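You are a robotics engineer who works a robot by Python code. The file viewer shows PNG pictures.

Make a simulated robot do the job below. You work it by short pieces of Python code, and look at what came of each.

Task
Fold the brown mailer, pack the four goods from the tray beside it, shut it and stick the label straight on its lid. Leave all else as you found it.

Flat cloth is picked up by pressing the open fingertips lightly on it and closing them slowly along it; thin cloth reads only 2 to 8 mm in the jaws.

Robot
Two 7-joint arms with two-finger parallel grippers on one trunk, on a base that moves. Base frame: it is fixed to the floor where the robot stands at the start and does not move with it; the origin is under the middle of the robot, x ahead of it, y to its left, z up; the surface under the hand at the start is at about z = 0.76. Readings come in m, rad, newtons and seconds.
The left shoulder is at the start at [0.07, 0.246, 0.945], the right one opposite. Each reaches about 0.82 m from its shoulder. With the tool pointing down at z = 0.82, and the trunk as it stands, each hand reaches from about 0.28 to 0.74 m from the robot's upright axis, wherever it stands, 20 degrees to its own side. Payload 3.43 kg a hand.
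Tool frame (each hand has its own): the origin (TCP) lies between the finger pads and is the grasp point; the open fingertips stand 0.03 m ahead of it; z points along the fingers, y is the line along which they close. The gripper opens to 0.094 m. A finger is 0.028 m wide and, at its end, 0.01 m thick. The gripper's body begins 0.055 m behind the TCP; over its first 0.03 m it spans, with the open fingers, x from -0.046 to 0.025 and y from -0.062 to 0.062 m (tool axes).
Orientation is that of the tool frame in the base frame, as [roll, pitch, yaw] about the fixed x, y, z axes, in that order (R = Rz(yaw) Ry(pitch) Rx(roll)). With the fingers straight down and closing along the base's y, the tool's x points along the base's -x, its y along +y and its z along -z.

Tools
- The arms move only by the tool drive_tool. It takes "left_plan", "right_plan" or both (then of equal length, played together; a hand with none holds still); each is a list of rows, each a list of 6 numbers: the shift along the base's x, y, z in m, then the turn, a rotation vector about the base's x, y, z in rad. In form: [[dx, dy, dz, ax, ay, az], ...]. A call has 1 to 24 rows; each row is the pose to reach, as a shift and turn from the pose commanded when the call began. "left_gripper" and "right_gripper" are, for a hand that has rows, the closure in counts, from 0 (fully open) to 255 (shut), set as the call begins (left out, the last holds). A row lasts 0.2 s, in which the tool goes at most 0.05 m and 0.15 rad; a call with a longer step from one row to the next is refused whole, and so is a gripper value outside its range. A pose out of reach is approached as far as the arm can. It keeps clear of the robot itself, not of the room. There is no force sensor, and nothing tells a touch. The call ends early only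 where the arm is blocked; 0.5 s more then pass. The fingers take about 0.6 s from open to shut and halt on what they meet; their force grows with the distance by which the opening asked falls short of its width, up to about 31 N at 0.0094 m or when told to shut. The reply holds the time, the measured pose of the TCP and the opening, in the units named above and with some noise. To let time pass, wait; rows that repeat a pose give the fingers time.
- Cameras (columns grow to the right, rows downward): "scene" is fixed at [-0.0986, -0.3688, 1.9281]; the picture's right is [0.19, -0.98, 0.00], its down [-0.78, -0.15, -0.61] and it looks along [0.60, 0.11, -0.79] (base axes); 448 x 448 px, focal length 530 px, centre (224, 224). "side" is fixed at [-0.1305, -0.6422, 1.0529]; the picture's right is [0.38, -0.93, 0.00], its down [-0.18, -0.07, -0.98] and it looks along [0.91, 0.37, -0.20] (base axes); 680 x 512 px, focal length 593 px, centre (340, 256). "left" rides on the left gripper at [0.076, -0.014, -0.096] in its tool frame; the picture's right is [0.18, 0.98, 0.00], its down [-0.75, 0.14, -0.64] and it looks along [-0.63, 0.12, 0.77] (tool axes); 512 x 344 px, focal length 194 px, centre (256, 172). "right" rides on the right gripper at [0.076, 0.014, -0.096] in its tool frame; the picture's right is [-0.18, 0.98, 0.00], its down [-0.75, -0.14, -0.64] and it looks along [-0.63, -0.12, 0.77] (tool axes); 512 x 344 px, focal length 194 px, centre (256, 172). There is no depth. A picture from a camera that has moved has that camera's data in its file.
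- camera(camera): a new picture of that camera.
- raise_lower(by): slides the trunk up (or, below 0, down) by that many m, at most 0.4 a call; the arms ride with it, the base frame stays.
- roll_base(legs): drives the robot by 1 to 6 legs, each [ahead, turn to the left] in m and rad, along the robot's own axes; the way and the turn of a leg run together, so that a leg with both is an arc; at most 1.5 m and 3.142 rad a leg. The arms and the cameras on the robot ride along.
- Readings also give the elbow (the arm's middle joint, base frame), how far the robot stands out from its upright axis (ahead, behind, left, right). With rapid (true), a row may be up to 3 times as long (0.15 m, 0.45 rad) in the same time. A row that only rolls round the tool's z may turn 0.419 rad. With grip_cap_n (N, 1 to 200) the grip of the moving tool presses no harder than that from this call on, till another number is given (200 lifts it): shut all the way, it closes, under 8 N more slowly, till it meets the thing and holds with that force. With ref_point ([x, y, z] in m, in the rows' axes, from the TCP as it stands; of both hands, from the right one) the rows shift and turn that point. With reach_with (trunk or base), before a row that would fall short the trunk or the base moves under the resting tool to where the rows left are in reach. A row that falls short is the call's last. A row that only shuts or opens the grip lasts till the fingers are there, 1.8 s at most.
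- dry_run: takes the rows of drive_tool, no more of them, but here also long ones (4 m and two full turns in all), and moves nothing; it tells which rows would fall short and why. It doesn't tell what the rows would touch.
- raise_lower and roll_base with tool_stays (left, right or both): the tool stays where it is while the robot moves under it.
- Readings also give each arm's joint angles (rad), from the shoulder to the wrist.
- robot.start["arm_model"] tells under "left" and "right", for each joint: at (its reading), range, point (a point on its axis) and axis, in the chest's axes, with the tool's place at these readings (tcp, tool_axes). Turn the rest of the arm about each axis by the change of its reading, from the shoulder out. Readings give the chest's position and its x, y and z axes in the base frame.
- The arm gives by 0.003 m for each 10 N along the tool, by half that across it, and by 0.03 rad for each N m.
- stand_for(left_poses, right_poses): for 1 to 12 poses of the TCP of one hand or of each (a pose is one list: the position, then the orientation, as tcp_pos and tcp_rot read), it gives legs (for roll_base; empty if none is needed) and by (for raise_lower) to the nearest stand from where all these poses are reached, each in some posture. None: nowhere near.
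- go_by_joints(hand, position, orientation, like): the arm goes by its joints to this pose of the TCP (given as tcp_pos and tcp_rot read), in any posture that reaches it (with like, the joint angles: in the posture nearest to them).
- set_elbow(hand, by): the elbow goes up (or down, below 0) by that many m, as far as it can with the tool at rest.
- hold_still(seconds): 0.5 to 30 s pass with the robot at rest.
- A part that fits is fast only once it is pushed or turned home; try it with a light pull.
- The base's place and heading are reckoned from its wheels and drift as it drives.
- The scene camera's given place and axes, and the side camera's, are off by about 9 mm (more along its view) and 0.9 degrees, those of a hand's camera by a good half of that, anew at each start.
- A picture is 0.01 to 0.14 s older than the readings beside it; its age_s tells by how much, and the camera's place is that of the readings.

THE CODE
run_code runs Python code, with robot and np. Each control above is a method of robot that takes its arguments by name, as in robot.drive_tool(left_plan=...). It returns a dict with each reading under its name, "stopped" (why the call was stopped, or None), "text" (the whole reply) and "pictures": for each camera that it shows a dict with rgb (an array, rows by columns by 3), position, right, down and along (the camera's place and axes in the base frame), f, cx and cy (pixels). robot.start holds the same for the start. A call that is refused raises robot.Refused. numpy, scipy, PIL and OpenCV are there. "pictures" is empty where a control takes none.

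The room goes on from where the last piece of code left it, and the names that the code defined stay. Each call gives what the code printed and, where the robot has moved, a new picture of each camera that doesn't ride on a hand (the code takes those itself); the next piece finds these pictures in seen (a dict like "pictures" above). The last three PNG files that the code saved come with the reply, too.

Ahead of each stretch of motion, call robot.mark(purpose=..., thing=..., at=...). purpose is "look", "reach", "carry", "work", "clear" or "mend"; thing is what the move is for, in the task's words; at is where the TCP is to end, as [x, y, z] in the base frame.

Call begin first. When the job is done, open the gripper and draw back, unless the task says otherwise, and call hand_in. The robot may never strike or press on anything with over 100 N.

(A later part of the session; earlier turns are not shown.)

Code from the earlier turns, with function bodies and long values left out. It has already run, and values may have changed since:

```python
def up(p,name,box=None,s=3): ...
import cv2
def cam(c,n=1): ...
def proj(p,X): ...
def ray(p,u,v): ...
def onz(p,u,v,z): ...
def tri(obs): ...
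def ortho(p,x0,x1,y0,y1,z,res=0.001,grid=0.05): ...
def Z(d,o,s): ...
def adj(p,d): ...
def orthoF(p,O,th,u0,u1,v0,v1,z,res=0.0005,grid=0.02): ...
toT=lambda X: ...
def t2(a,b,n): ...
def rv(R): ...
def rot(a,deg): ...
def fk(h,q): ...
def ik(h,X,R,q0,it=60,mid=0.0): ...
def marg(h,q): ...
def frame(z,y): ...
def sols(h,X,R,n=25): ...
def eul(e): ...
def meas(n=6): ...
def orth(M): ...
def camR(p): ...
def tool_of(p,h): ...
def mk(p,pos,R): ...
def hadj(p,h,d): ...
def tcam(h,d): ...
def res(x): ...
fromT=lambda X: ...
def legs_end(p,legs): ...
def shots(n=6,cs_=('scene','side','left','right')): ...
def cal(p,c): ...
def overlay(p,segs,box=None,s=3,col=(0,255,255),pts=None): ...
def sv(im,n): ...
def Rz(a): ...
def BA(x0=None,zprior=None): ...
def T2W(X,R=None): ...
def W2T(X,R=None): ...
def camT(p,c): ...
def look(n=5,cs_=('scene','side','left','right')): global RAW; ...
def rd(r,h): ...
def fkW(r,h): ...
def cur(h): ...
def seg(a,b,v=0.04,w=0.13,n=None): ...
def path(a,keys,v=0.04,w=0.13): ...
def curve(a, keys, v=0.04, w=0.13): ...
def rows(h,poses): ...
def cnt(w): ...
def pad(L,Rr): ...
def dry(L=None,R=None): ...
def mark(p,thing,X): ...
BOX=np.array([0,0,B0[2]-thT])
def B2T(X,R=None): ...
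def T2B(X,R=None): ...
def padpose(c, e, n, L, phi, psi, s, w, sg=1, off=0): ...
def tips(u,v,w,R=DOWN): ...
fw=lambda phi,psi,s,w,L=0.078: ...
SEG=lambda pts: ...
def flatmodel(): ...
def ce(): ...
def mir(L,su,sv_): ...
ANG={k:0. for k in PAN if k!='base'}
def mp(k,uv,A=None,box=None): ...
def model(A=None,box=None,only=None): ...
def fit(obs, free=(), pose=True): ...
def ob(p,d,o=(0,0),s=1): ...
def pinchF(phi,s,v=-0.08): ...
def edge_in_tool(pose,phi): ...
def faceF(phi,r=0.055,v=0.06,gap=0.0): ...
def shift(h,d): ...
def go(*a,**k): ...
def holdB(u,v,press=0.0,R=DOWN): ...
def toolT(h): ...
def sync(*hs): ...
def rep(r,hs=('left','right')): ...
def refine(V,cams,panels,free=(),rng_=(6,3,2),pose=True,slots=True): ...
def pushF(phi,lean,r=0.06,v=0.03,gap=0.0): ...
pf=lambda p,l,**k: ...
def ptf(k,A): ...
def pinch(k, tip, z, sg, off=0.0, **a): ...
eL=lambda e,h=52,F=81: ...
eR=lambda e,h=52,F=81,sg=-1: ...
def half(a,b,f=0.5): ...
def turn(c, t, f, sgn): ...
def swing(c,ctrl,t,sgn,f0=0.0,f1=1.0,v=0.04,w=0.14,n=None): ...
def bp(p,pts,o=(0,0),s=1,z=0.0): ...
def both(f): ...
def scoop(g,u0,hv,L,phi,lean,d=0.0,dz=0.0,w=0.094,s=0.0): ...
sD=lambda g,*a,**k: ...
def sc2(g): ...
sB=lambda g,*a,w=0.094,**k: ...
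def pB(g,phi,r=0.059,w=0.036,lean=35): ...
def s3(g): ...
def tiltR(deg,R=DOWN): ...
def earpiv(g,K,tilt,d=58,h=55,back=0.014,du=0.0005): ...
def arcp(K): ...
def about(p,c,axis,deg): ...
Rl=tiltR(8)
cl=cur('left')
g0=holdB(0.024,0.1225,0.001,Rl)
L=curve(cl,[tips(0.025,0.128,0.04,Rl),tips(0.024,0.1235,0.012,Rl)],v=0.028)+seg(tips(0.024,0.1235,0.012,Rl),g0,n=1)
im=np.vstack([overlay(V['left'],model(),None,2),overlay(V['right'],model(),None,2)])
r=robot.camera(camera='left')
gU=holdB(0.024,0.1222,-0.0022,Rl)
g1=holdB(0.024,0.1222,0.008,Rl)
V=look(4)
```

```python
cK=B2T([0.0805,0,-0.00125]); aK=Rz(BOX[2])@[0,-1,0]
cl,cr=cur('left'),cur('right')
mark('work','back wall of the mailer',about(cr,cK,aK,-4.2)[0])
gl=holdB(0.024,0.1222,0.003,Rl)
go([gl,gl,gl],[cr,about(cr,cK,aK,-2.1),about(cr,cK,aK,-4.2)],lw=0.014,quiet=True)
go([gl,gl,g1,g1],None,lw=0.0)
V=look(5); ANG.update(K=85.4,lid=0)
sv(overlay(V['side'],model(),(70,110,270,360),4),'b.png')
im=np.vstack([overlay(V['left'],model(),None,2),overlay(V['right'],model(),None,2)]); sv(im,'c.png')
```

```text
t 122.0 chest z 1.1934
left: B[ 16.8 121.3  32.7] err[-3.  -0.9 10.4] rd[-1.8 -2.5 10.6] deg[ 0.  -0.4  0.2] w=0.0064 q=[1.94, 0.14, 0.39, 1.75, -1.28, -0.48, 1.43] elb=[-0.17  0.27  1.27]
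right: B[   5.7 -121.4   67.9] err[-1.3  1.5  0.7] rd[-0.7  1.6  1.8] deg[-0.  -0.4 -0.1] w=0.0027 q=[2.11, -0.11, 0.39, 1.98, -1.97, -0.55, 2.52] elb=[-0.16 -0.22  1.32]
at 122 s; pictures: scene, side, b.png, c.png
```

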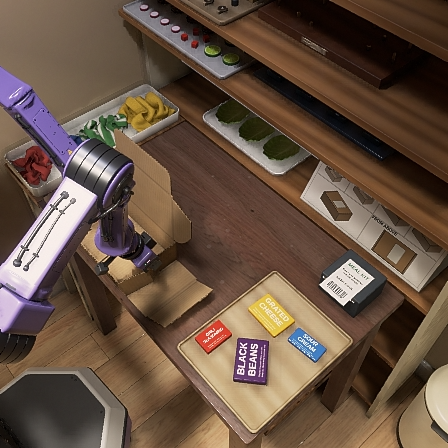

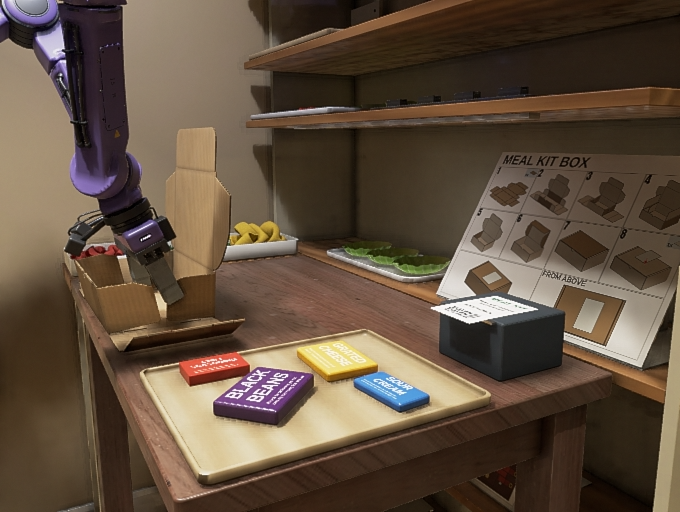

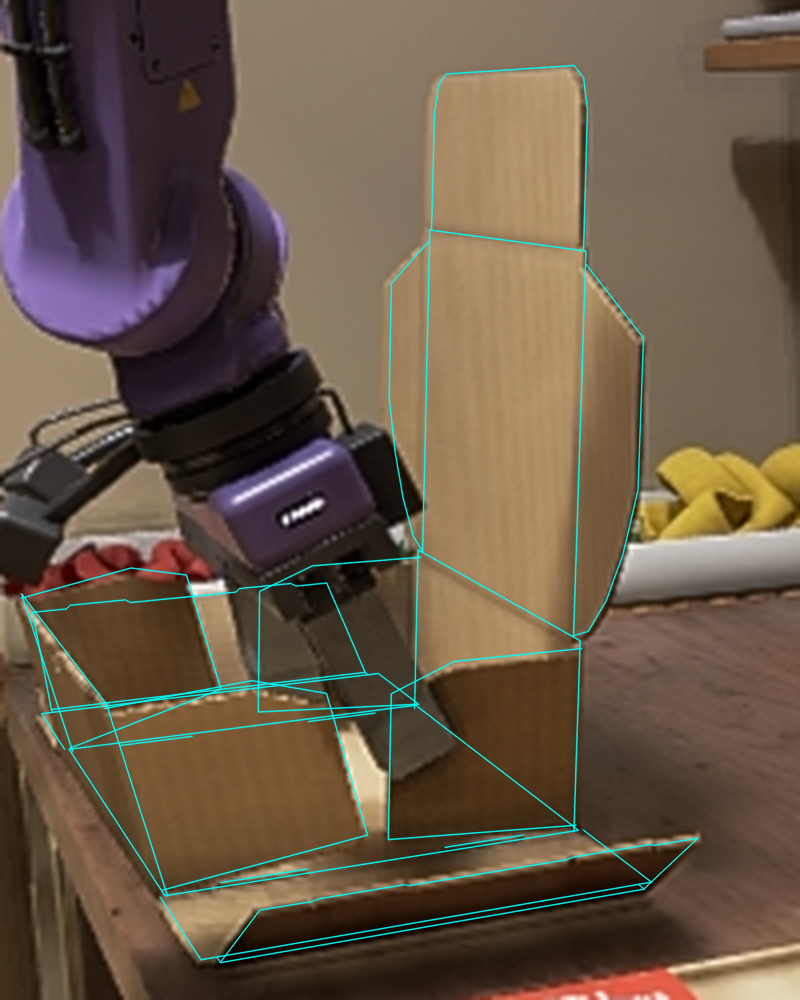

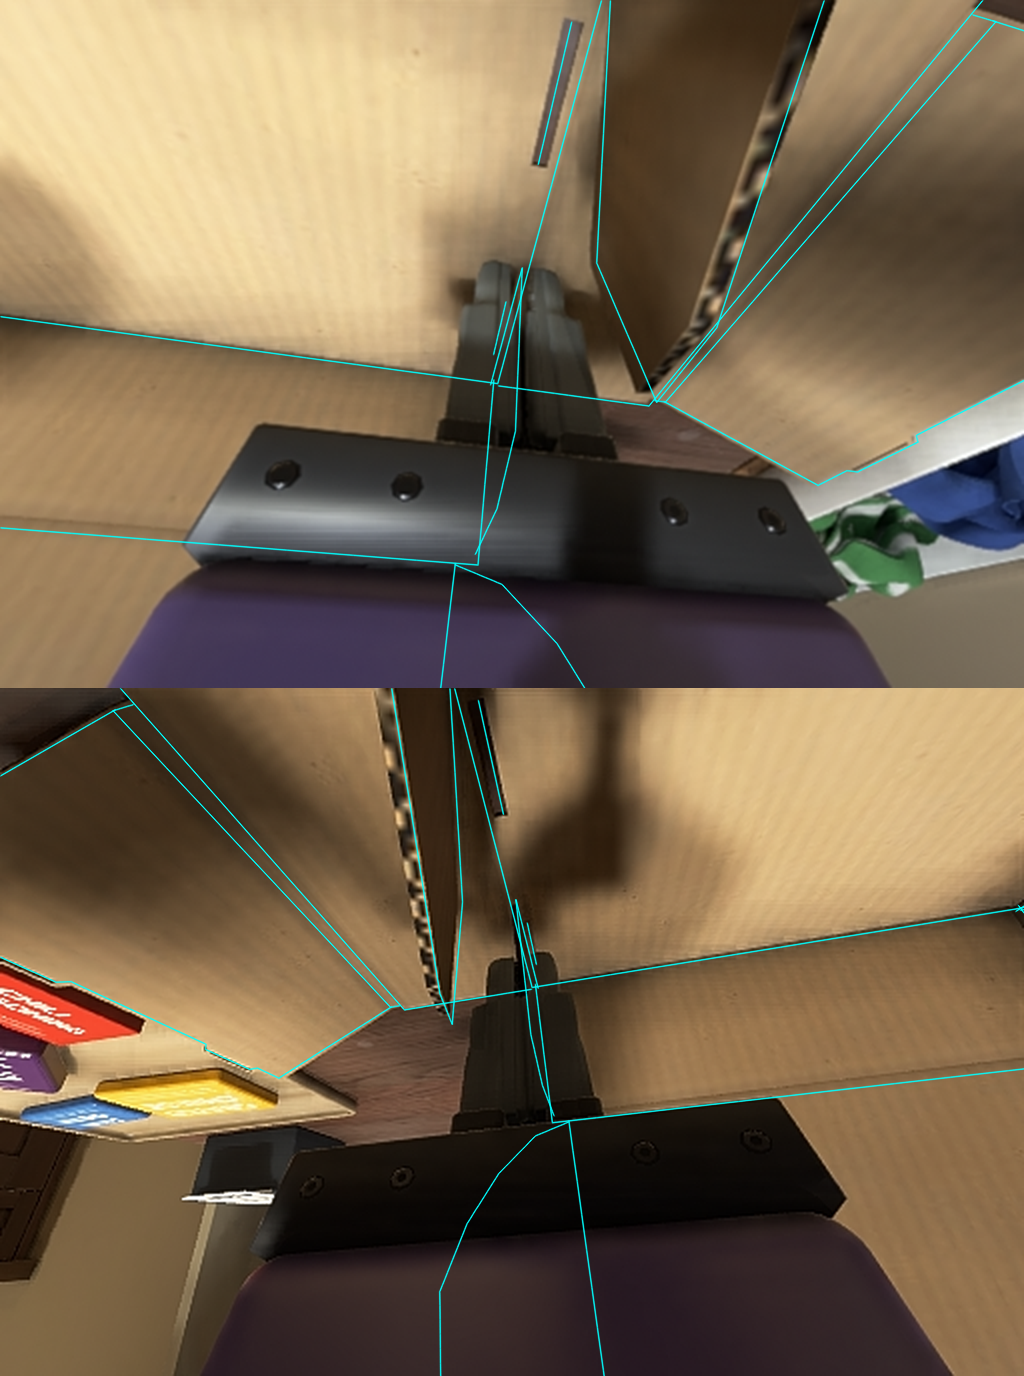

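```python
from scipy.optimize import minimize
def d2(a): return np.array([np.cos(np.radians(a)),np.sin(np.radians(a))])
def chain(q):
    p0=np.array([124.5,-1.25]); p1=p0+79.9*d2(q[0]); p2=p1+6.1*d2(q[0]+q[1]); p3=p2+75.5*d2(q[0]+q[1]+q[2]); return np.array([p0,p1,p2,p3])
def fing(A,lam,w):
    A=np.array(A,float); zt=-np.array([np.sin(np.radians(lam)),np.cos(np.radians(lam))]); yo=d2(-lam); sh=np.array([(0,0),(9,0),(10.5,25),(16,26),(19,85),(0,85)])
    return [A+np.outer(sh[:,0],yo)-np.outer(sh[:,1],zt), A-w*yo-np.outer(sh[:,0],yo)-np.outer(sh[:,1],zt)]
def sdpoly(P,X):
    E=np.roll(P,-1,0)-P; W=X[:,None]-P[None]; t=np.clip((W*E).sum(-1)/(E*E).sum(-1),0,1); D=np.linalg.norm(W-t[...,None]*E,axis=-1).min(1)
    y0,y1=P[:,1],np.roll(P,-1,0)[:,1]; c=((y0>X[:,1:])!=(y1>X[:,1:]))&(X[:,:1]<P[:,0]+(X[:,1:]-y0)*E[:,0]/np.where(E[:,1]==0,1e-9,E[:,1]))
    return np.where(c.sum(1)%2==1,-D,D)
def pen(q,F):
    C=chain(q); e=0
    for P in F:
        e+=(np.minimum(sdpoly(P,C[1:])-1.25,0)**2).sum()
        for a,b in ((C[0],C[1]),(C[2],C[3])):
            L=np.linalg.norm(b-a); t=(b-a)/L; n=np.array([t[1],-t[0]]); al=(P[:4]-a)@t; h=(P[:4]-a)@n
            e+=(np.where((al>0)&(al<L)&(h>-6),np.minimum(h-1.25,0),0)**2).sum()
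    return e
def simL(keys,ks=(1,1,1),q0=(0,15,15),step=1.5):
    q=np.array(q0,float); mx=np.maximum(10,q/0.55+10); out=[]; ks=np.array(ks)
    for a,b in zip(keys[:-1],keys[1:]):
        a,b=np.array(a,float),np.array(b,float); n=int(np.ceil(max(np.linalg.norm(b[:2]-a[:2]),abs(b[2]-a[2]),abs(b[3]-a[3]))/step))
        for k in range(1,n+1):
            s=a+(b-a)*k/n; F=fing(s[:2],s[2],s[3]); rest=0.55*(mx-10)
            def En(x):
                ov=np.maximum(x-mx,0); return (ks*(0.5*(x-rest)**2-0.275*ov**2)).sum()+400*pen(x,F)
            q=minimize(En,q,method='L-BFGS-B',bounds=[(max(0,q[0]-4),min(91,q[0]+4)),(q[1]-5,q[1]+5),(q[2]-5,q[2]+5)]).x; mx=np.maximum(mx,q)
        out.append((b,q.copy(),pen(q,F)))
    return out
def drawL(out,name,S=3.4):
    im=np.full((int(200*S),int(330*S),3),255,np.uint8); tf=lambda P:np.c_[(P[:,0]-30)*S,(185-P[:,1])*S].astype(np.int32)
    cv2.polylines(im,[tf(np.array([(30,0),(124.5,0)]))],False,(0,0,0),2); cv2.polylines(im,[tf(np.array([(122,2),(122,80.8)]))],False,(0,0,0),1)
    for i,(s,q,_) in enumerate(out):
        col=tuple(int(c) for c in cv2.applyColorMap(np.uint8([[255*i/len(out)]]),cv2.COLORMAP_JET)[0,0]*0.85)
        cv2.polylines(im,[tf(chain(q))],False,col,2,cv2.LINE_AA)
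        for P in fing(s[:2],s[2],s[3]): cv2.polylines(im,[tf(P)],True,col,1,cv2.LINE_AA)
    sv(im,name)
def onI(phi,beta,r):
    C=chain((phi,beta/2,beta/2)); a=phi+beta; return C[2]+r*d2(a)+1.25*d2(a-90)
def onO(phi,r,off=0): return np.array([124.5,-1.25])+r*d2(phi)+(1.25+off)*d2(phi-90)
K1=[(292,22,45,0),(268,17,45,0)]
for phi,beta,r,lam in ((8,36,48,48),(18,45,42,53),(30,52,36,58),(42,57,30,62),(54,60,24,65)):
    K1.append((*onI(phi,beta,r),lam,0))
W=46
K2=[(*(np.array(K1[-1][:2])+W/2*d2(-65)),65,W),(*onO(57,64,4),65,W),(*onO(65,64),60,W),(*onO(77,64),48,W),(*onO(88,64),34,W),(*onO(90,64),17,W),(*onO(90,62),0,W)]
K3=[(125.75,42,0,W),(133,24,0,W),(125.75,22,0,8)]
for ks in ((1,0.5,0.5),(1,2,2),(1,1,1)):
    out=simL(K1+K2+K3,ks); print(ks)
    for s,q,p in out: print('  ',s.round(0),q.round(0),'beta',round(q[1]+q[2]),round(p,2))
drawL(out[:7],'a.png'); drawL(out[6:],'b.png')
```

```text
(1, 0.5, 0.5)
   [268.  17.  45.   0.] [ 0. 15. 15.] beta 31 0.0
   [245.  45.  48.   0.] [ 7. 25. 24.] beta 48 0.0
   [225.  64.  53.   0.] [17. 29. 28.] beta 57 0.0
   [203.  79.  58.   0.] [23. 37. 35.] beta 72 0.0
   [182.  88.  62.   0.] [22. 37. 34.] beta 71 0.0
   [163.  92.  65.   0.] [26. 41. 37.] beta 78 0.0
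   [173.  71.  65.  46.] [22. 23. 21.] beta 44 0.0
   [164.  50.  65.  46.] [15. 17. 15.] beta 32 0.0
   [153.  56.  60.  46.] [15. 17. 15.] beta 32 0.0
   [140.  61.  48.  46.] [15. 17. 15.] beta 32 0.0
   [128.  63.  34.  46.] [15. 17. 15.] beta 32 0.0
   [126.  63.  17.  46.] [15. 17. 15.] beta 32 0.0
   [126.  61.   0.  46.] [15. 17. 15.] beta 32 0.0
   [126.  42.   0.  46.] [15. 17. 15.] beta 32 0.0
   [133.  24.   0.  46.] [15. 17. 15.] beta 32 0.0
   [126.  22.   0.   8.] [15. 17. 15.] beta 32 0.0
(1, 2, 2)
   [268.  17.  45.   0.] [ 1. 15. 15.] beta 30 0.0
   [245.  45.  48.   0.] [14. 18. 18.] beta 36 0.0
   [225.  64.  53.   0.] [26. 19. 18.] beta 37 0.0
   [203.  79.  58.   0.] [39. 19. 19.] beta 38 0.0
   [182.  88.  62.   0.] [51. 20. 19.] beta 39 0.0
   [163.  92.  65.   0.] [61. 21. 20.] beta 40 0.0
   [173.  71.  65.  46.] [62. 23. 22.] beta 45 0.0
   [164.  50.  65.  46.] [53. 15. 15.] beta 30 0.0
   [153.  56.  60.  46.] [65. 15. 15.] beta 30 0.0
   [140.  61.  48.  46.] [77. 15. 15.] beta 30 0.0
   [128.  63.  34.  46.] [88. 15. 15.] beta 30 0.0
   [126.  63.  17.  46.] [90. 16. 16.] beta 31 0.0
   [126.  61.   0.  46.] [91. 26. 25.] beta 52 0.0
   [126.  42.   0.  46.] [90. 17. 16.] beta 32 0.0
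   [133.  24.   0.  46.] [85. 15. 15.] beta 30 0.0
   [126.  22.   0.   8.] [90. 15. 15.] beta 30 0.0
(1, 1, 1)
   [268.  17.  45.   0.] [ 0. 15. 15.] beta 31 0.0
   [245.  45.  48.   0.] [11. 21. 21.] beta 42 0.0
   [225.  64.  53.   0.] [23. 22. 21.] beta 43 0.0
   [203.  79.  58.   0.] [35. 24. 23.] beta 48 0.0
   [182.  88.  62.   0.] [46. 27. 25.] beta 52 0.0
   [163.  92.  65.   0.] [42. 22. 21.] beta 43 0.0
   [173.  71.  65.  46.] [44. 28. 28.] beta 56 0.0
   [164.  50.  65.  46.] [35. 46. 35.] beta 81 1.65
   [153.  56.  60.  46.] [43. 77. 25.] beta 102 0.96
   [140.  61.  48.  46.] [55. 81. 20.] beta 101 0.11
   [128.  63.  34.  46.] [53. 71. 31.] beta 102 0.0
   [126.  63.  17.  46.] [29. 41. 17.] beta 57 0.0
   [126.  61.   0.  46.] [29. 41. 17.] beta 57 0.0
   [126.  42.   0.  46.] [29. 41. 17.] beta 57 0.0
   [133.  24.   0.  46.] [29. 41. 17.] beta 57 0.0
   [126.  22.   0.   8.] [29. 41. 17.] beta 57 0.0
at 122 s; pictures: a.png, b.png
```

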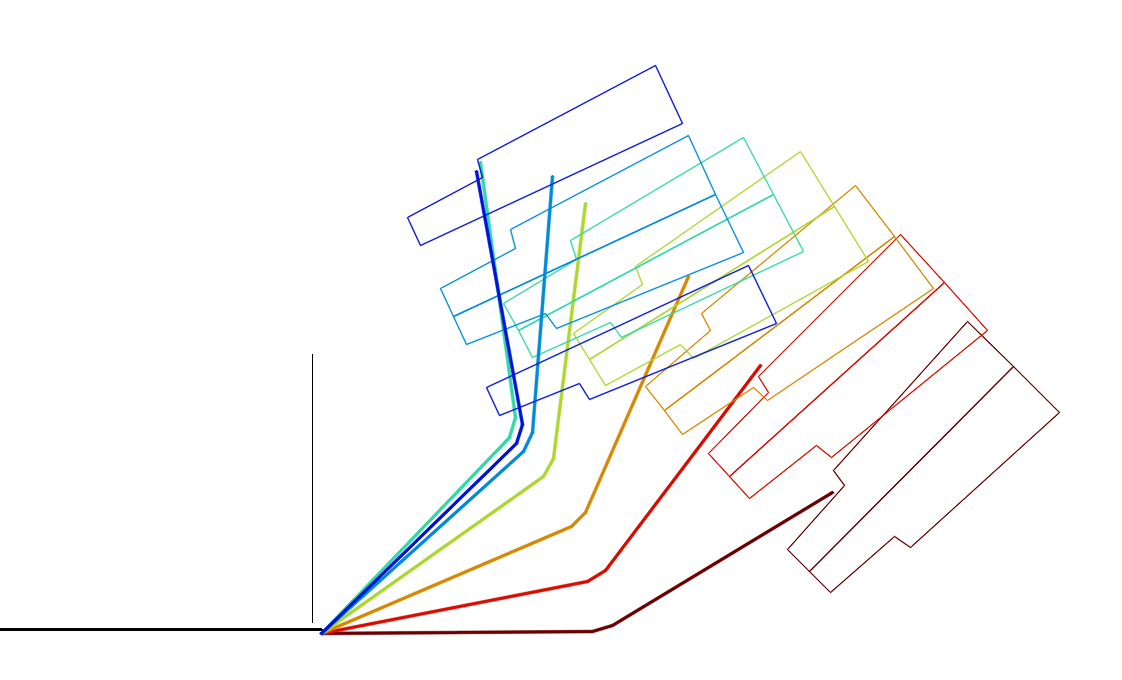

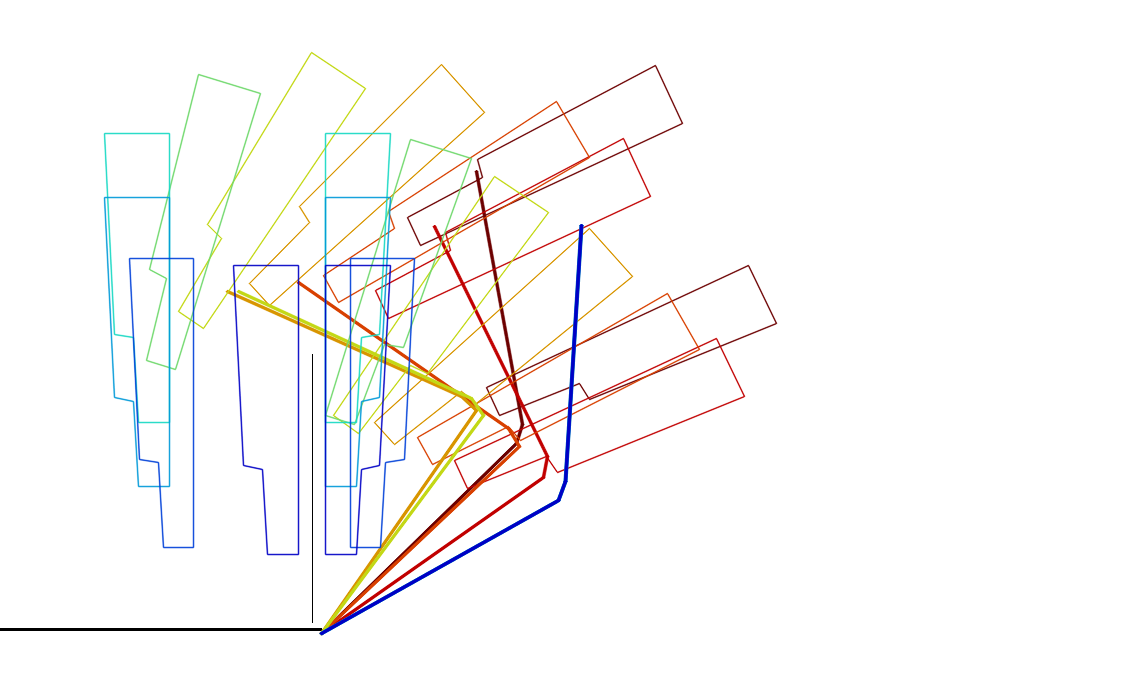

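```python
def pen(q,F):
    C=chain(q); e=0
    for j,P in enumerate(F):
        e+=(np.minimum(sdpoly(P,C[1:])-1.25,0)**2).sum()
        for m,(a,b) in enumerate(((C[0],C[1]),(C[2],C[3]))):
            if m==0 and j==1: continue
            L=np.linalg.norm(b-a); t=(b-a)/L; n=np.array([t[1],-t[0]]); al=(P[:2]-a)@t; h=(P[:2]-a)@n
            if m==1 and j==0 and np.linalg.norm(F[0][0]-F[1][0])>40 or (m==1 and j==0 and q[1]+q[2]>110): continue
            e+=(np.where((al>0)&(al<L)&(h>-25),np.minimum(h-1.25,0),0)**2).sum()
    return e
for ks in ((1,0.5,0.5),(1,2,2),(1,1,1)):
    out=simL(K1+K2+K3,ks); print(ks)
    for s,q,p in out: print('  ',s.round(0),q.round(0),'beta',round(q[1]+q[2]),round(p,2))
drawL(out[:7],'a.png'); drawL(out[6:],'b.png')
```

```text
(1, 0.5, 0.5)
   [268.  17.  45.   0.] [ 0. 15. 15.] beta 31 0.0
   [245.  45.  48.   0.] [ 7. 25. 24.] beta 48 0.0
   [225.  64.  53.   0.] [17. 29. 28.] beta 57 0.0
   [203.  79.  58.   0.] [23. 37. 35.] beta 71 0.0
   [182.  88.  62.   0.] [21. 47. 43.] beta 91 0.0
   [163.  92.  65.   0.] [18. 55. 51.] beta 106 0.0
   [173.  71.  65.  46.] [15. 33. 29.] beta 61 0.0
   [164.  50.  65.  46.] [ 7. 26. 23.] beta 50 0.0
   [153.  56.  60.  46.] [ 7. 26. 23.] beta 50 0.0
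   [140.  61.  48.  46.] [ 7. 26. 23.] beta 50 0.0
   [128.  63.  34.  46.] [ 7. 26. 23.] beta 50 0.0
   [126.  63.  17.  46.] [ 7. 26. 23.] beta 50 0.0
   [126.  61.   0.  46.] [ 7. 26. 23.] beta 50 0.0
   [126.  42.   0.  46.] [ 7. 26. 23.] beta 50 0.0
   [133.  24.   0.  46.] [13. 26. 23.] beta 50 1044.62
   [126.  22.   0.   8.] [77. -1. 23.] beta 23 31.49
(1, 2, 2)
   [268.  17.  45.   0.] [ 1. 15. 15.] beta 30 0.0
   [245.  45.  48.   0.] [14. 18. 18.] beta 36 0.0
   [225.  64.  53.   0.] [26. 19. 19.] beta 37 0.0
   [203.  79.  58.   0.] [39. 19. 19.] beta 38 0.0
   [182.  88.  62.   0.] [51. 20. 19.] beta 39 0.0
   [163.  92.  65.   0.] [61. 21. 20.] beta 40 0.0
   [173.  71.  65.  46.] [62. 23. 22.] beta 45 0.0
   [164.  50.  65.  46.] [73. 21. 19.] beta 40 0.0
   [153.  56.  60.  46.] [81. 20. 19.] beta 39 0.0
   [140.  61.  48.  46.] [91. 26. 23.] beta 49 0.01
   [128.  63.  34.  46.] [91. 44. 37.] beta 81 0.01
   [126.  63.  17.  46.] [90. 54. 47.] beta 101 0.01
   [126.  61.   0.  46.] [90. 62. 57.] beta 119 0.01
   [126.  42.   0.  46.] [90. 70. 66.] beta 136 0.01
   [133.  24.   0.  46.] [85. 77. 75.] beta 151 0.01
   [126.  22.   0.   8.] [90. 90. 90.] beta 180 0.2
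(1, 1, 1)
   [268.  17.  45.   0.] [ 0. 15. 15.] beta 31 0.0
   [245.  45.  48.   0.] [12. 20. 20.] beta 40 0.0
   [225.  64.  53.   0.] [23. 22. 21.] beta 43 0.0
   [203.  79.  58.   0.] [35. 24. 23.] beta 48 0.0
   [182.  88.  62.   0.] [46. 27. 25.] beta 52 0.0
   [163.  92.  65.   0.] [56. 29. 26.] beta 55 0.0
   [173.  71.  65.  46.] [53. 32. 30.] beta 62 0.0
   [164.  50.  65.  46.] [72. 24. 21.] beta 44 0.0
   [153.  56.  60.  46.] [78. 27. 24.] beta 52 0.0
   [140.  61.  48.  46.] [87. 33. 29.] beta 62 0.0
   [128.  63.  34.  46.] [88. 46. 39.] beta 85 0.0
   [126.  63.  17.  46.] [90. 54. 47.] beta 101 0.0
   [126.  61.   0.  46.] [90. 62. 57.] beta 119 0.0
   [126.  42.   0.  46.] [90. 70. 66.] beta 136 0.0
   [133.  24.   0.  46.] [85. 77. 75.] beta 152 0.0
   [126.  22.   0.   8.] [90. 90. 90.] beta 180 0.19
at 122 s; pictures: a.png, b.png
```

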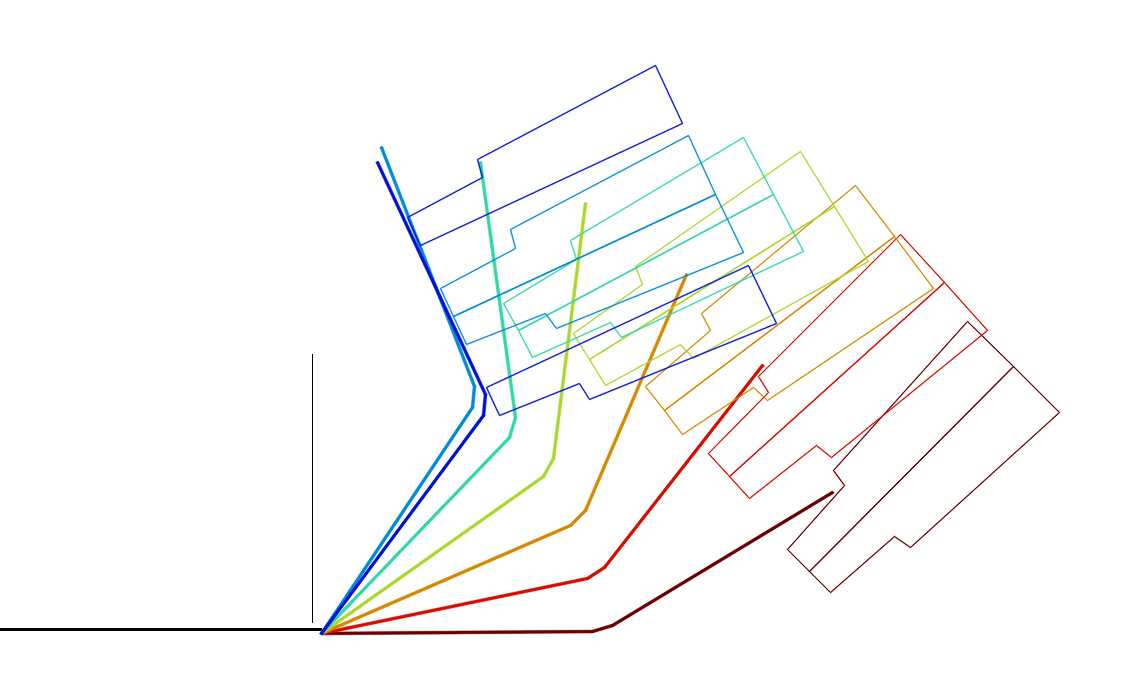

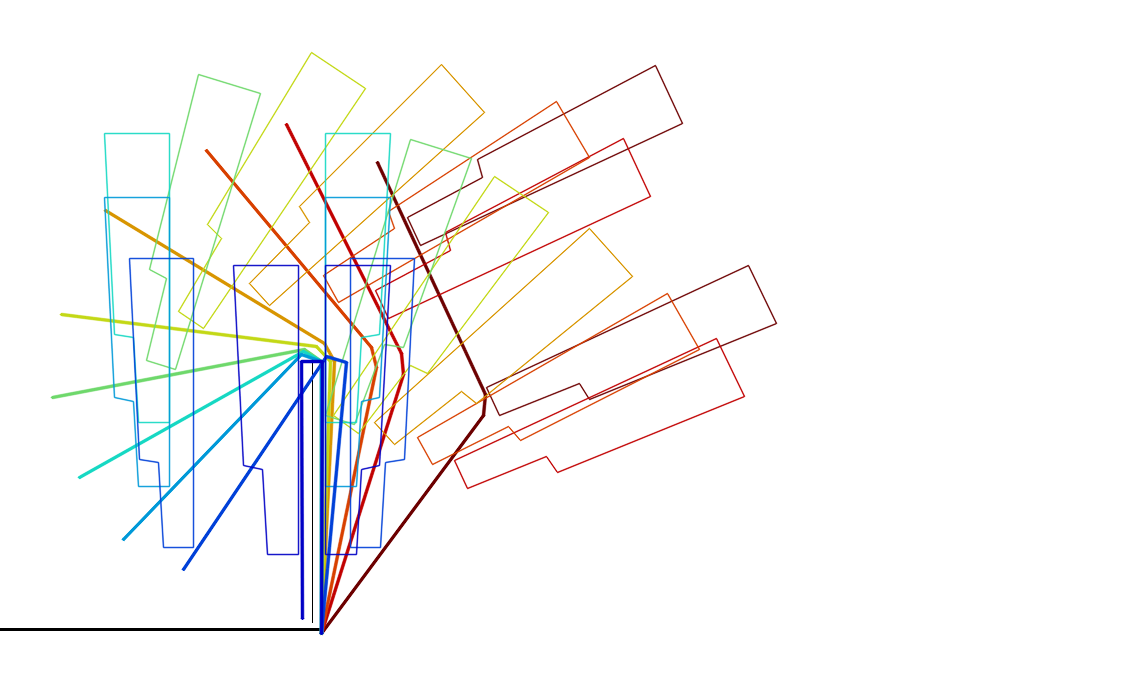

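```python
def fing(A,lam,w):
    A=np.array(A,float); zt=-np.array([np.sin(np.radians(lam)),np.cos(np.radians(lam))]); yo=d2(-lam); sh=np.array([(0,0),(9.5,0),(12,22),(16,23),(19,85),(0,85)])
    return [A+np.outer(sh[:,0],yo)-np.outer(sh[:,1],zt), A-w*yo-np.outer(sh[:,0],yo)-np.outer(sh[:,1],zt)]
def pen(q,F):
    C=chain(q); e=0; w=np.linalg.norm(F[0][0]-F[1][0])
    for j,P in enumerate(F):
        e+=(np.minimum(sdpoly(P,C[1:])-1.25,0)**2).sum()
        for m,(a,b) in enumerate(((C[0],C[1]),(C[2],C[3]))):
            if m==0 and j==1 and (w>30 or q[1]+q[2]>110): continue
            if m==1 and j==0 and (w>40 or q[1]+q[2]>120): continue
            L=np.linalg.norm(b-a); t=(b-a)/L; n=np.array([t[1],-t[0]]); al=(P[:4]-a)@t; h=(P[:4]-a)@n
            e+=(np.where((al>0)&(al<L)&(h>-25),np.minimum(h-1.25,0),0)**2).sum()
    return e
K1=[(292,22,45,0),(271,18,45,0),(258,30,48,0),(238,42,54,0),(215,54,61,0),(194,65,66,0),(177,74,68,0)]
W=48
K2=[(*(np.array(K1[-1][:2])+W/2*d2(-68)),68,W),(*onO(50,65),68,W),(*onO(62,65),63,W),(*onO(75,65),53,W),(*onO(86,65),39,W),(*onO(90,64),20,W),(*onO(90,61),0,W)]
K3=[(125.75,42,0,W),(133,24,0,W),(125.75,22,0,8)]
for ks in ((1,0.5,0.5),(1,0.7,0.7),(1,2,2),(1,1,1)):
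    out=simL(K1+K2+K3,ks); print(ks)
    for s,q,p in out: print('  ',s.round(0),q.round(0),'beta',round(q[1]+q[2]),round(p,2))
drawL(out[:7],'a.png'); drawL(out[6:],'b.png')
```

```text
(1, 0.5, 0.5)
   [271.  18.  45.   0.] [ 0. 15. 15.] beta 31 0.0
   [258.  30.  48.   0.] [ 4. 20. 19.] beta 39 0.0
   [238.  42.  54.   0.] [10. 24. 23.] beta 47 0.0
   [215.  54.  61.   0.] [22. 28. 26.] beta 55 0.0
   [194.  65.  66.   0.] [33. 36. 32.] beta 68 0.0
   [177.  74.  68.   0.] [46. 37. 28.] beta 66 0.0
   [186.  52.  68.  48.] [41. 41. 35.] beta 75 0.0
   [167.  48.  68.  48.] [50. 47. 40.] beta 87 0.0
   [156.  56.  63.  48.] [62. 42. 36.] beta 79 0.0
   [143.  61.  53.  48.] [75. 41. 34.] beta 75 0.0
   [130.  64.  39.  48.] [86. 42. 36.] beta 79 0.0
   [126.  63.  20.  48.] [90. 51. 45.] beta 97 0.0
   [126.  60.   0.  48.] [90. 62. 57.] beta 119 0.0
   [126.  42.   0.  48.] [90. 69. 66.] beta 135 0.0
   [133.  24.   0.  48.] [85. 76. 74.] beta 150 0.0
   [126.  22.   0.   8.] [90. 90. 90.] beta 180 0.19
(1, 0.7, 0.7)
   [271.  18.  45.   0.] [ 0. 15. 15.] beta 31 0.0
   [258.  30.  48.   0.] [ 5. 19. 19.] beta 38 0.0
   [238.  42.  54.   0.] [11. 22. 22.] beta 44 0.0
   [215.  54.  61.   0.] [25. 24. 22.] beta 46 0.0
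   [194.  65.  66.   0.] [40. 25. 23.] beta 48 0.0
   [177.  74.  68.   0.] [51. 27. 24.] beta 51 0.0
   [186.  52.  68.  48.] [47. 34. 31.] beta 65 0.0
   [167.  48.  68.  48.] [50. 47. 40.] beta 87 0.0
   [156.  56.  63.  48.] [62. 42. 36.] beta 79 0.0
   [143.  61.  53.  48.] [75. 41. 34.] beta 75 0.0
   [130.  64.  39.  48.] [86. 42. 36.] beta 79 0.0
   [126.  63.  20.  48.] [90. 51. 45.] beta 97 0.0
   [126.  60.   0.  48.] [90. 62. 57.] beta 119 0.0
   [126.  42.   0.  48.] [90. 69. 66.] beta 135 0.0
   [133.  24.   0.  48.] [85. 76. 74.] beta 150 0.0
   [126.  22.   0.   8.] [90. 90. 90.] beta 180 0.19
(1, 2, 2)
   [271.  18.  45.   0.] [ 1. 15. 15.] beta 30 0.0
   [258.  30.  48.   0.] [ 7. 17. 17.] beta 34 0.0
   [238.  42.  54.   0.] [14. 18. 18.] beta 36 0.0
   [215.  54.  61.   0.] [29. 18. 17.] beta 35 0.0
   [194.  65.  66.   0.] [43. 18. 17.] beta 35 0.0
   [177.  74.  68.   0.] [55. 18. 17.] beta 36 0.0
   [186.  52.  68.  48.] [58. 21. 20.] beta 41 0.0
   [167.  48.  68.  48.] [70. 21. 20.] beta 40 0.0
   [156.  56.  63.  48.] [78. 21. 19.] beta 40 0.0
   [143.  61.  53.  48.] [88. 22. 20.] beta 42 0.0
   [130.  64.  39.  48.] [91. 37. 33.] beta 70 0.01
   [126.  63.  20.  48.] [90. 51. 45.] beta 96 0.01
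   [126.  60.   0.  48.] [90. 62. 57.] beta 119 0.01
   [126.  42.   0.  48.] [90. 69. 66.] beta 135 0.01
   [133.  24.   0.  48.] [85. 76. 74.] beta 150 0.01
   [126.  22.   0.   8.] [90. 90. 90.] beta 180 0.2
(1, 1, 1)
   [271.  18.  45.   0.] [ 0. 15. 15.] beta 31 0.0
   [258.  30.  48.   0.] [ 5. 19. 19.] beta 37 0.0
   [238.  42.  54.   0.] [13. 20. 19.] beta 39 0.0
   [215.  54.  61.   0.] [27. 21. 20.] beta 41 0.0
   [194.  65.  66.   0.] [42. 22. 20.] beta 42 0.0
   [177.  74.  68.   0.] [53. 22. 20.] beta 43 0.0
   [186.  52.  68.  48.] [52. 29. 27.] beta 56 0.0
   [167.  48.  68.  48.] [68. 24. 22.] beta 46 0.0
   [156.  56.  63.  48.] [73. 29. 26.] beta 55 0.0
   [143.  61.  53.  48.] [75. 40. 35.] beta 75 0.0
   [130.  64.  39.  48.] [86. 42. 36.] beta 79 0.0
   [126.  63.  20.  48.] [90. 51. 45.] beta 97 0.0
   [126.  60.   0.  48.] [90. 62. 57.] beta 119 0.0
   [126.  42.   0.  48.] [90. 69. 66.] beta 135 0.0
   [133.  24.   0.  48.] [85. 76. 74.] beta 150 0.0
   [126.  22.   0.   8.] [90. 90. 90.] beta 180 0.19
at 122 s; pictures: a.png, b.png
```

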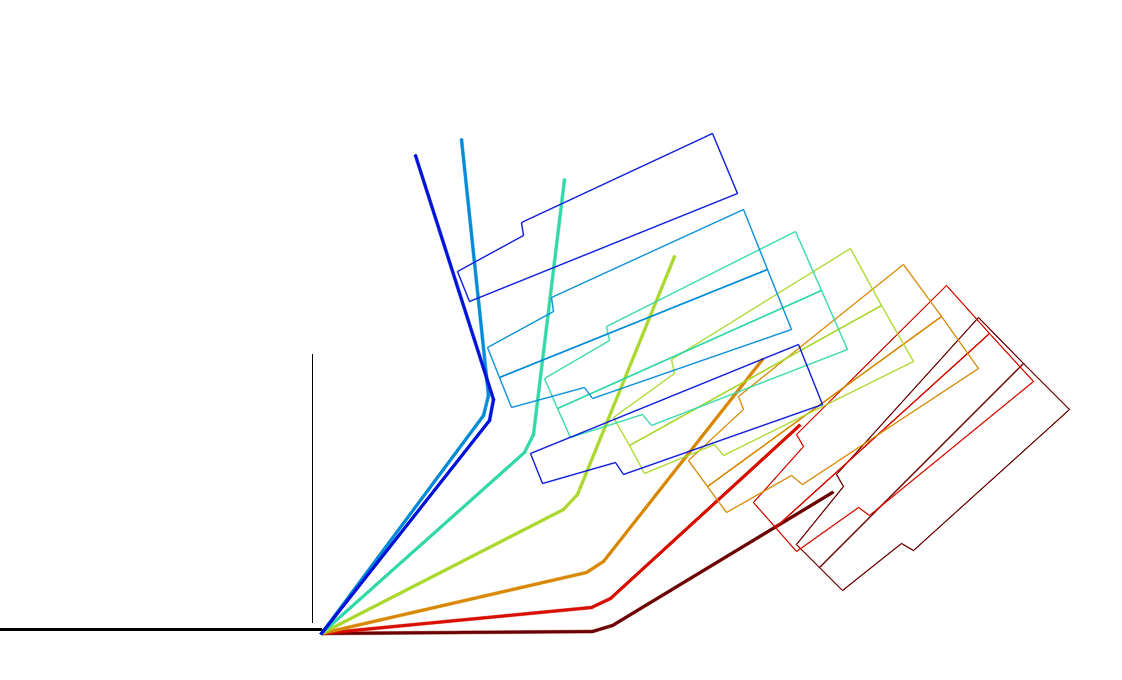

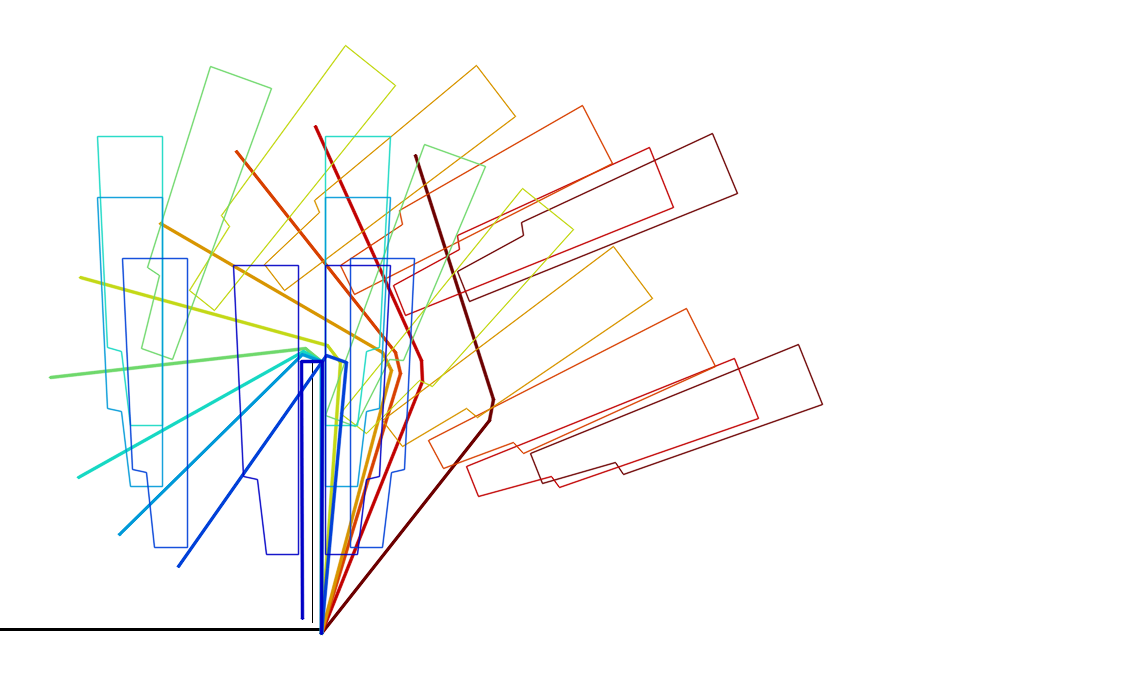

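```python
K1=[(294,26,45,0),(279,22,45,0),(274,31,48,0),(267,41,52,0),(256,50,57,0),(240,57,61,0),(218,62,65,0),(196,68,67,0),(177,74,68,0)]
for ks in ((1,0.5,0.5),(1,1,1)):
    out=simL(K1,ks); print(ks)
    for s,q,p in out:
        e=chain(q)[3]-s[:2]; lam=np.radians(s[2]); print('  ',s.round(0),q.round(0),'edge from tip',round(e@[np.sin(lam),np.cos(lam)]),'above centre',round(-e@d2(-s[2])))
drawL(out,'a.png')
def LP(g,s,z,lam,w,u=0.008):
    # pad tip corner of the outer finger at (s,z) mm, hand leaning lam outward
    zt=np.array([0,-g*np.sin(np.radians(lam)),-np.cos(np.radians(lam))]); yo=np.array([0,g*np.cos(np.radians(lam)),-np.sin(np.radians(lam))])
    X=np.array([u,g*s/1000,z/1000])-w/2000*yo-0.03*zt
    return B2T(X,frame(zt,g*yo))
cr=cur('right'); XB,RB=T2B(*cr)
a1=B2T(XB+[0.004,-0.004,0.058],tiltR(18))
P0=LP(-1,*K1[0])
app=seg(cr,a1,v=0.03)
app2=curve(a1,[LP(-1,190,125,20,0),LP(-1,305,110,45,0),LP(-1,300,45,45,0),P0],v=0.04,w=0.13)
for p in app+app2: print((T2B(p[0]+0.03*p[1][:,2])*1000).round(0),end=' ')
ph1=[LP(-1,*k) for k in K1[1:]]; ph2=[LP(-1,*k) for k in K2+K3]
dry(None,app+app2+ph1); dry(None,app+app2+ph1+ph2)
```

```text
(1, 0.5, 0.5)
   [279.  22.  45.   0.] [ 0. 15. 15.] edge from tip 9 above centre 14
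   [274.  31.  48.   0.] [ 1. 17. 17.] edge from tip 8 above centre 12
   [267.  41.  52.   0.] [ 3. 19. 19.] edge from tip 9 above centre 12
   [256.  50.  57.   0.] [ 7. 22. 21.] edge from tip 12 above centre 14
   [240.  57.  61.   0.] [10. 26. 25.] edge from tip 16 above centre 21
   [218.  62.  65.   0.] [19. 30. 28.] edge from tip 19 above centre 37
   [196.  68.  67.   0.] [28. 38. 35.] edge from tip 7 above centre 49
   [177.  74.  68.   0.] [18. 55. 49.] edge from tip -8 above centre 24
(1, 1, 1)
   [279.  22.  45.   0.] [ 0. 15. 15.] edge from tip 9 above centre 14
   [274.  31.  48.   0.] [ 2. 16. 16.] edge from tip 9 above centre 12
   [267.  41.  52.   0.] [ 4. 18. 18.] edge from tip 10 above centre 12
   [256.  50.  57.   0.] [ 9. 19. 19.] edge from tip 14 above centre 15
   [240.  57.  61.   0.] [15. 21. 20.] edge from tip 21 above centre 22
   [218.  62.  65.   0.] [26. 22. 21.] edge from tip 28 above centre 39
   [196.  68.  67.   0.] [40. 23. 21.] edge from tip 26 above centre 57
   [177.  74.  68.   0.] [53. 22. 20.] edge from tip 16 above centre 69
[  19. -125.   68.] [  20. -127.   97.] [  17. -145.  102.] [  15. -166.  106.] [  13. -189.  108.] [  11. -214.  106.] [  10. -241.  100.] [   9. -269.   87.] [   8. -291.   61.] [   8. -294.   26.] 18 rows: every row is in reach
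28 rows: every row is in reach
at 122 s; pictures: scene, side, a.png
```

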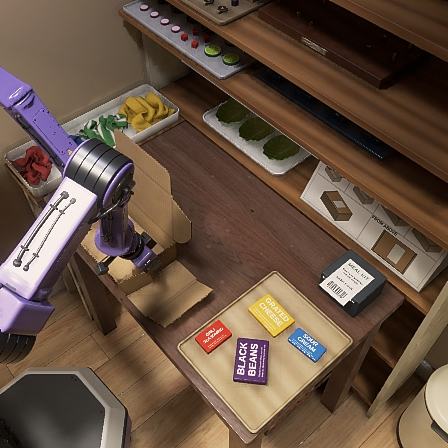

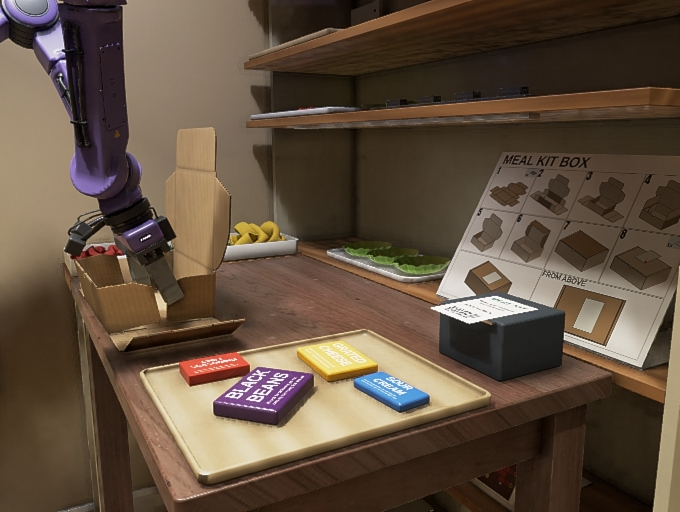

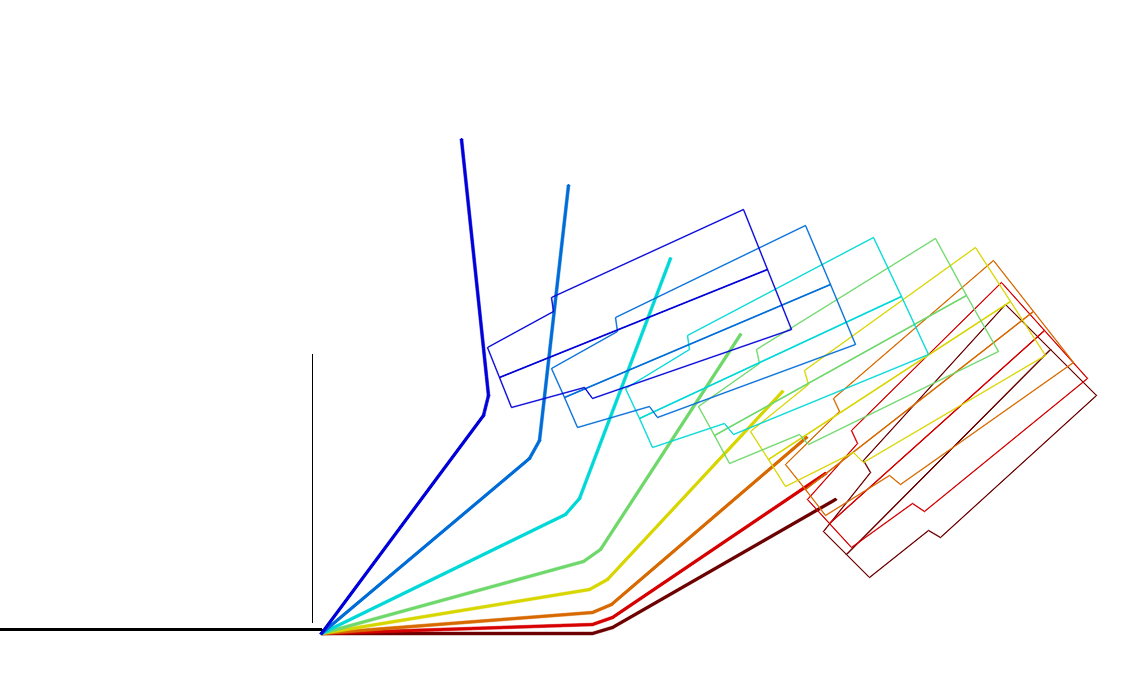

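```python
K1=[(293,23,45,0),(277,20,45,0),(271,30,48,0),(263,39,53,0),(252,47,58,0),(236,52,62,0),(215,57,65,0),(194,65,67,0),(177,74,68,0)]
P0=LP(-1,*K1[0])
app2=curve(a1,[LP(-1,190,125,20,0),LP(-1,305,110,45,0),LP(-1,300,45,45,0),P0],v=0.04,w=0.13)
mark('reach','right side wall of the mailer',P0[0])
go(None,[cr]+app+app2[:1],rw=0.026,quiet=True)
go(None,app2[1:],rw=0.0)
V=look(5); ANG.update(eKR=78)
sv(overlay(V['side'],model(),(70,110,320,380),4),'b.png')
im=np.vstack([overlay(V['left'],model(),None,2),overlay(V['right'],model(),None,2)]); sv(im,'c.png')
```

```text
t 126.2 chest z 1.1948
left: B[ 16.8 121.3  32.7] err[-3.  -0.9 10.4] rd[-1.8 -2.5 10.6] deg[ 0.  -0.4  0.2] w=0.0064 q=[1.94, 0.14, 0.39, 1.74, -1.28, -0.48, 1.43] elb=[-0.17  0.26  1.27]
right: B[   8.6 -312.2   46. ] err[0.5 2.1 1.8] rd[1.2 1.  2.9] deg[ 0.3 -0.1 -0.2] w=0.0 q=[1.55, 1.13, 0.83, 1.56, -0.19, -0.89, -0.14] elb=[-0.25 -0.51  1.17]
at 126 s; pictures: scene, side, b.png, c.png
```

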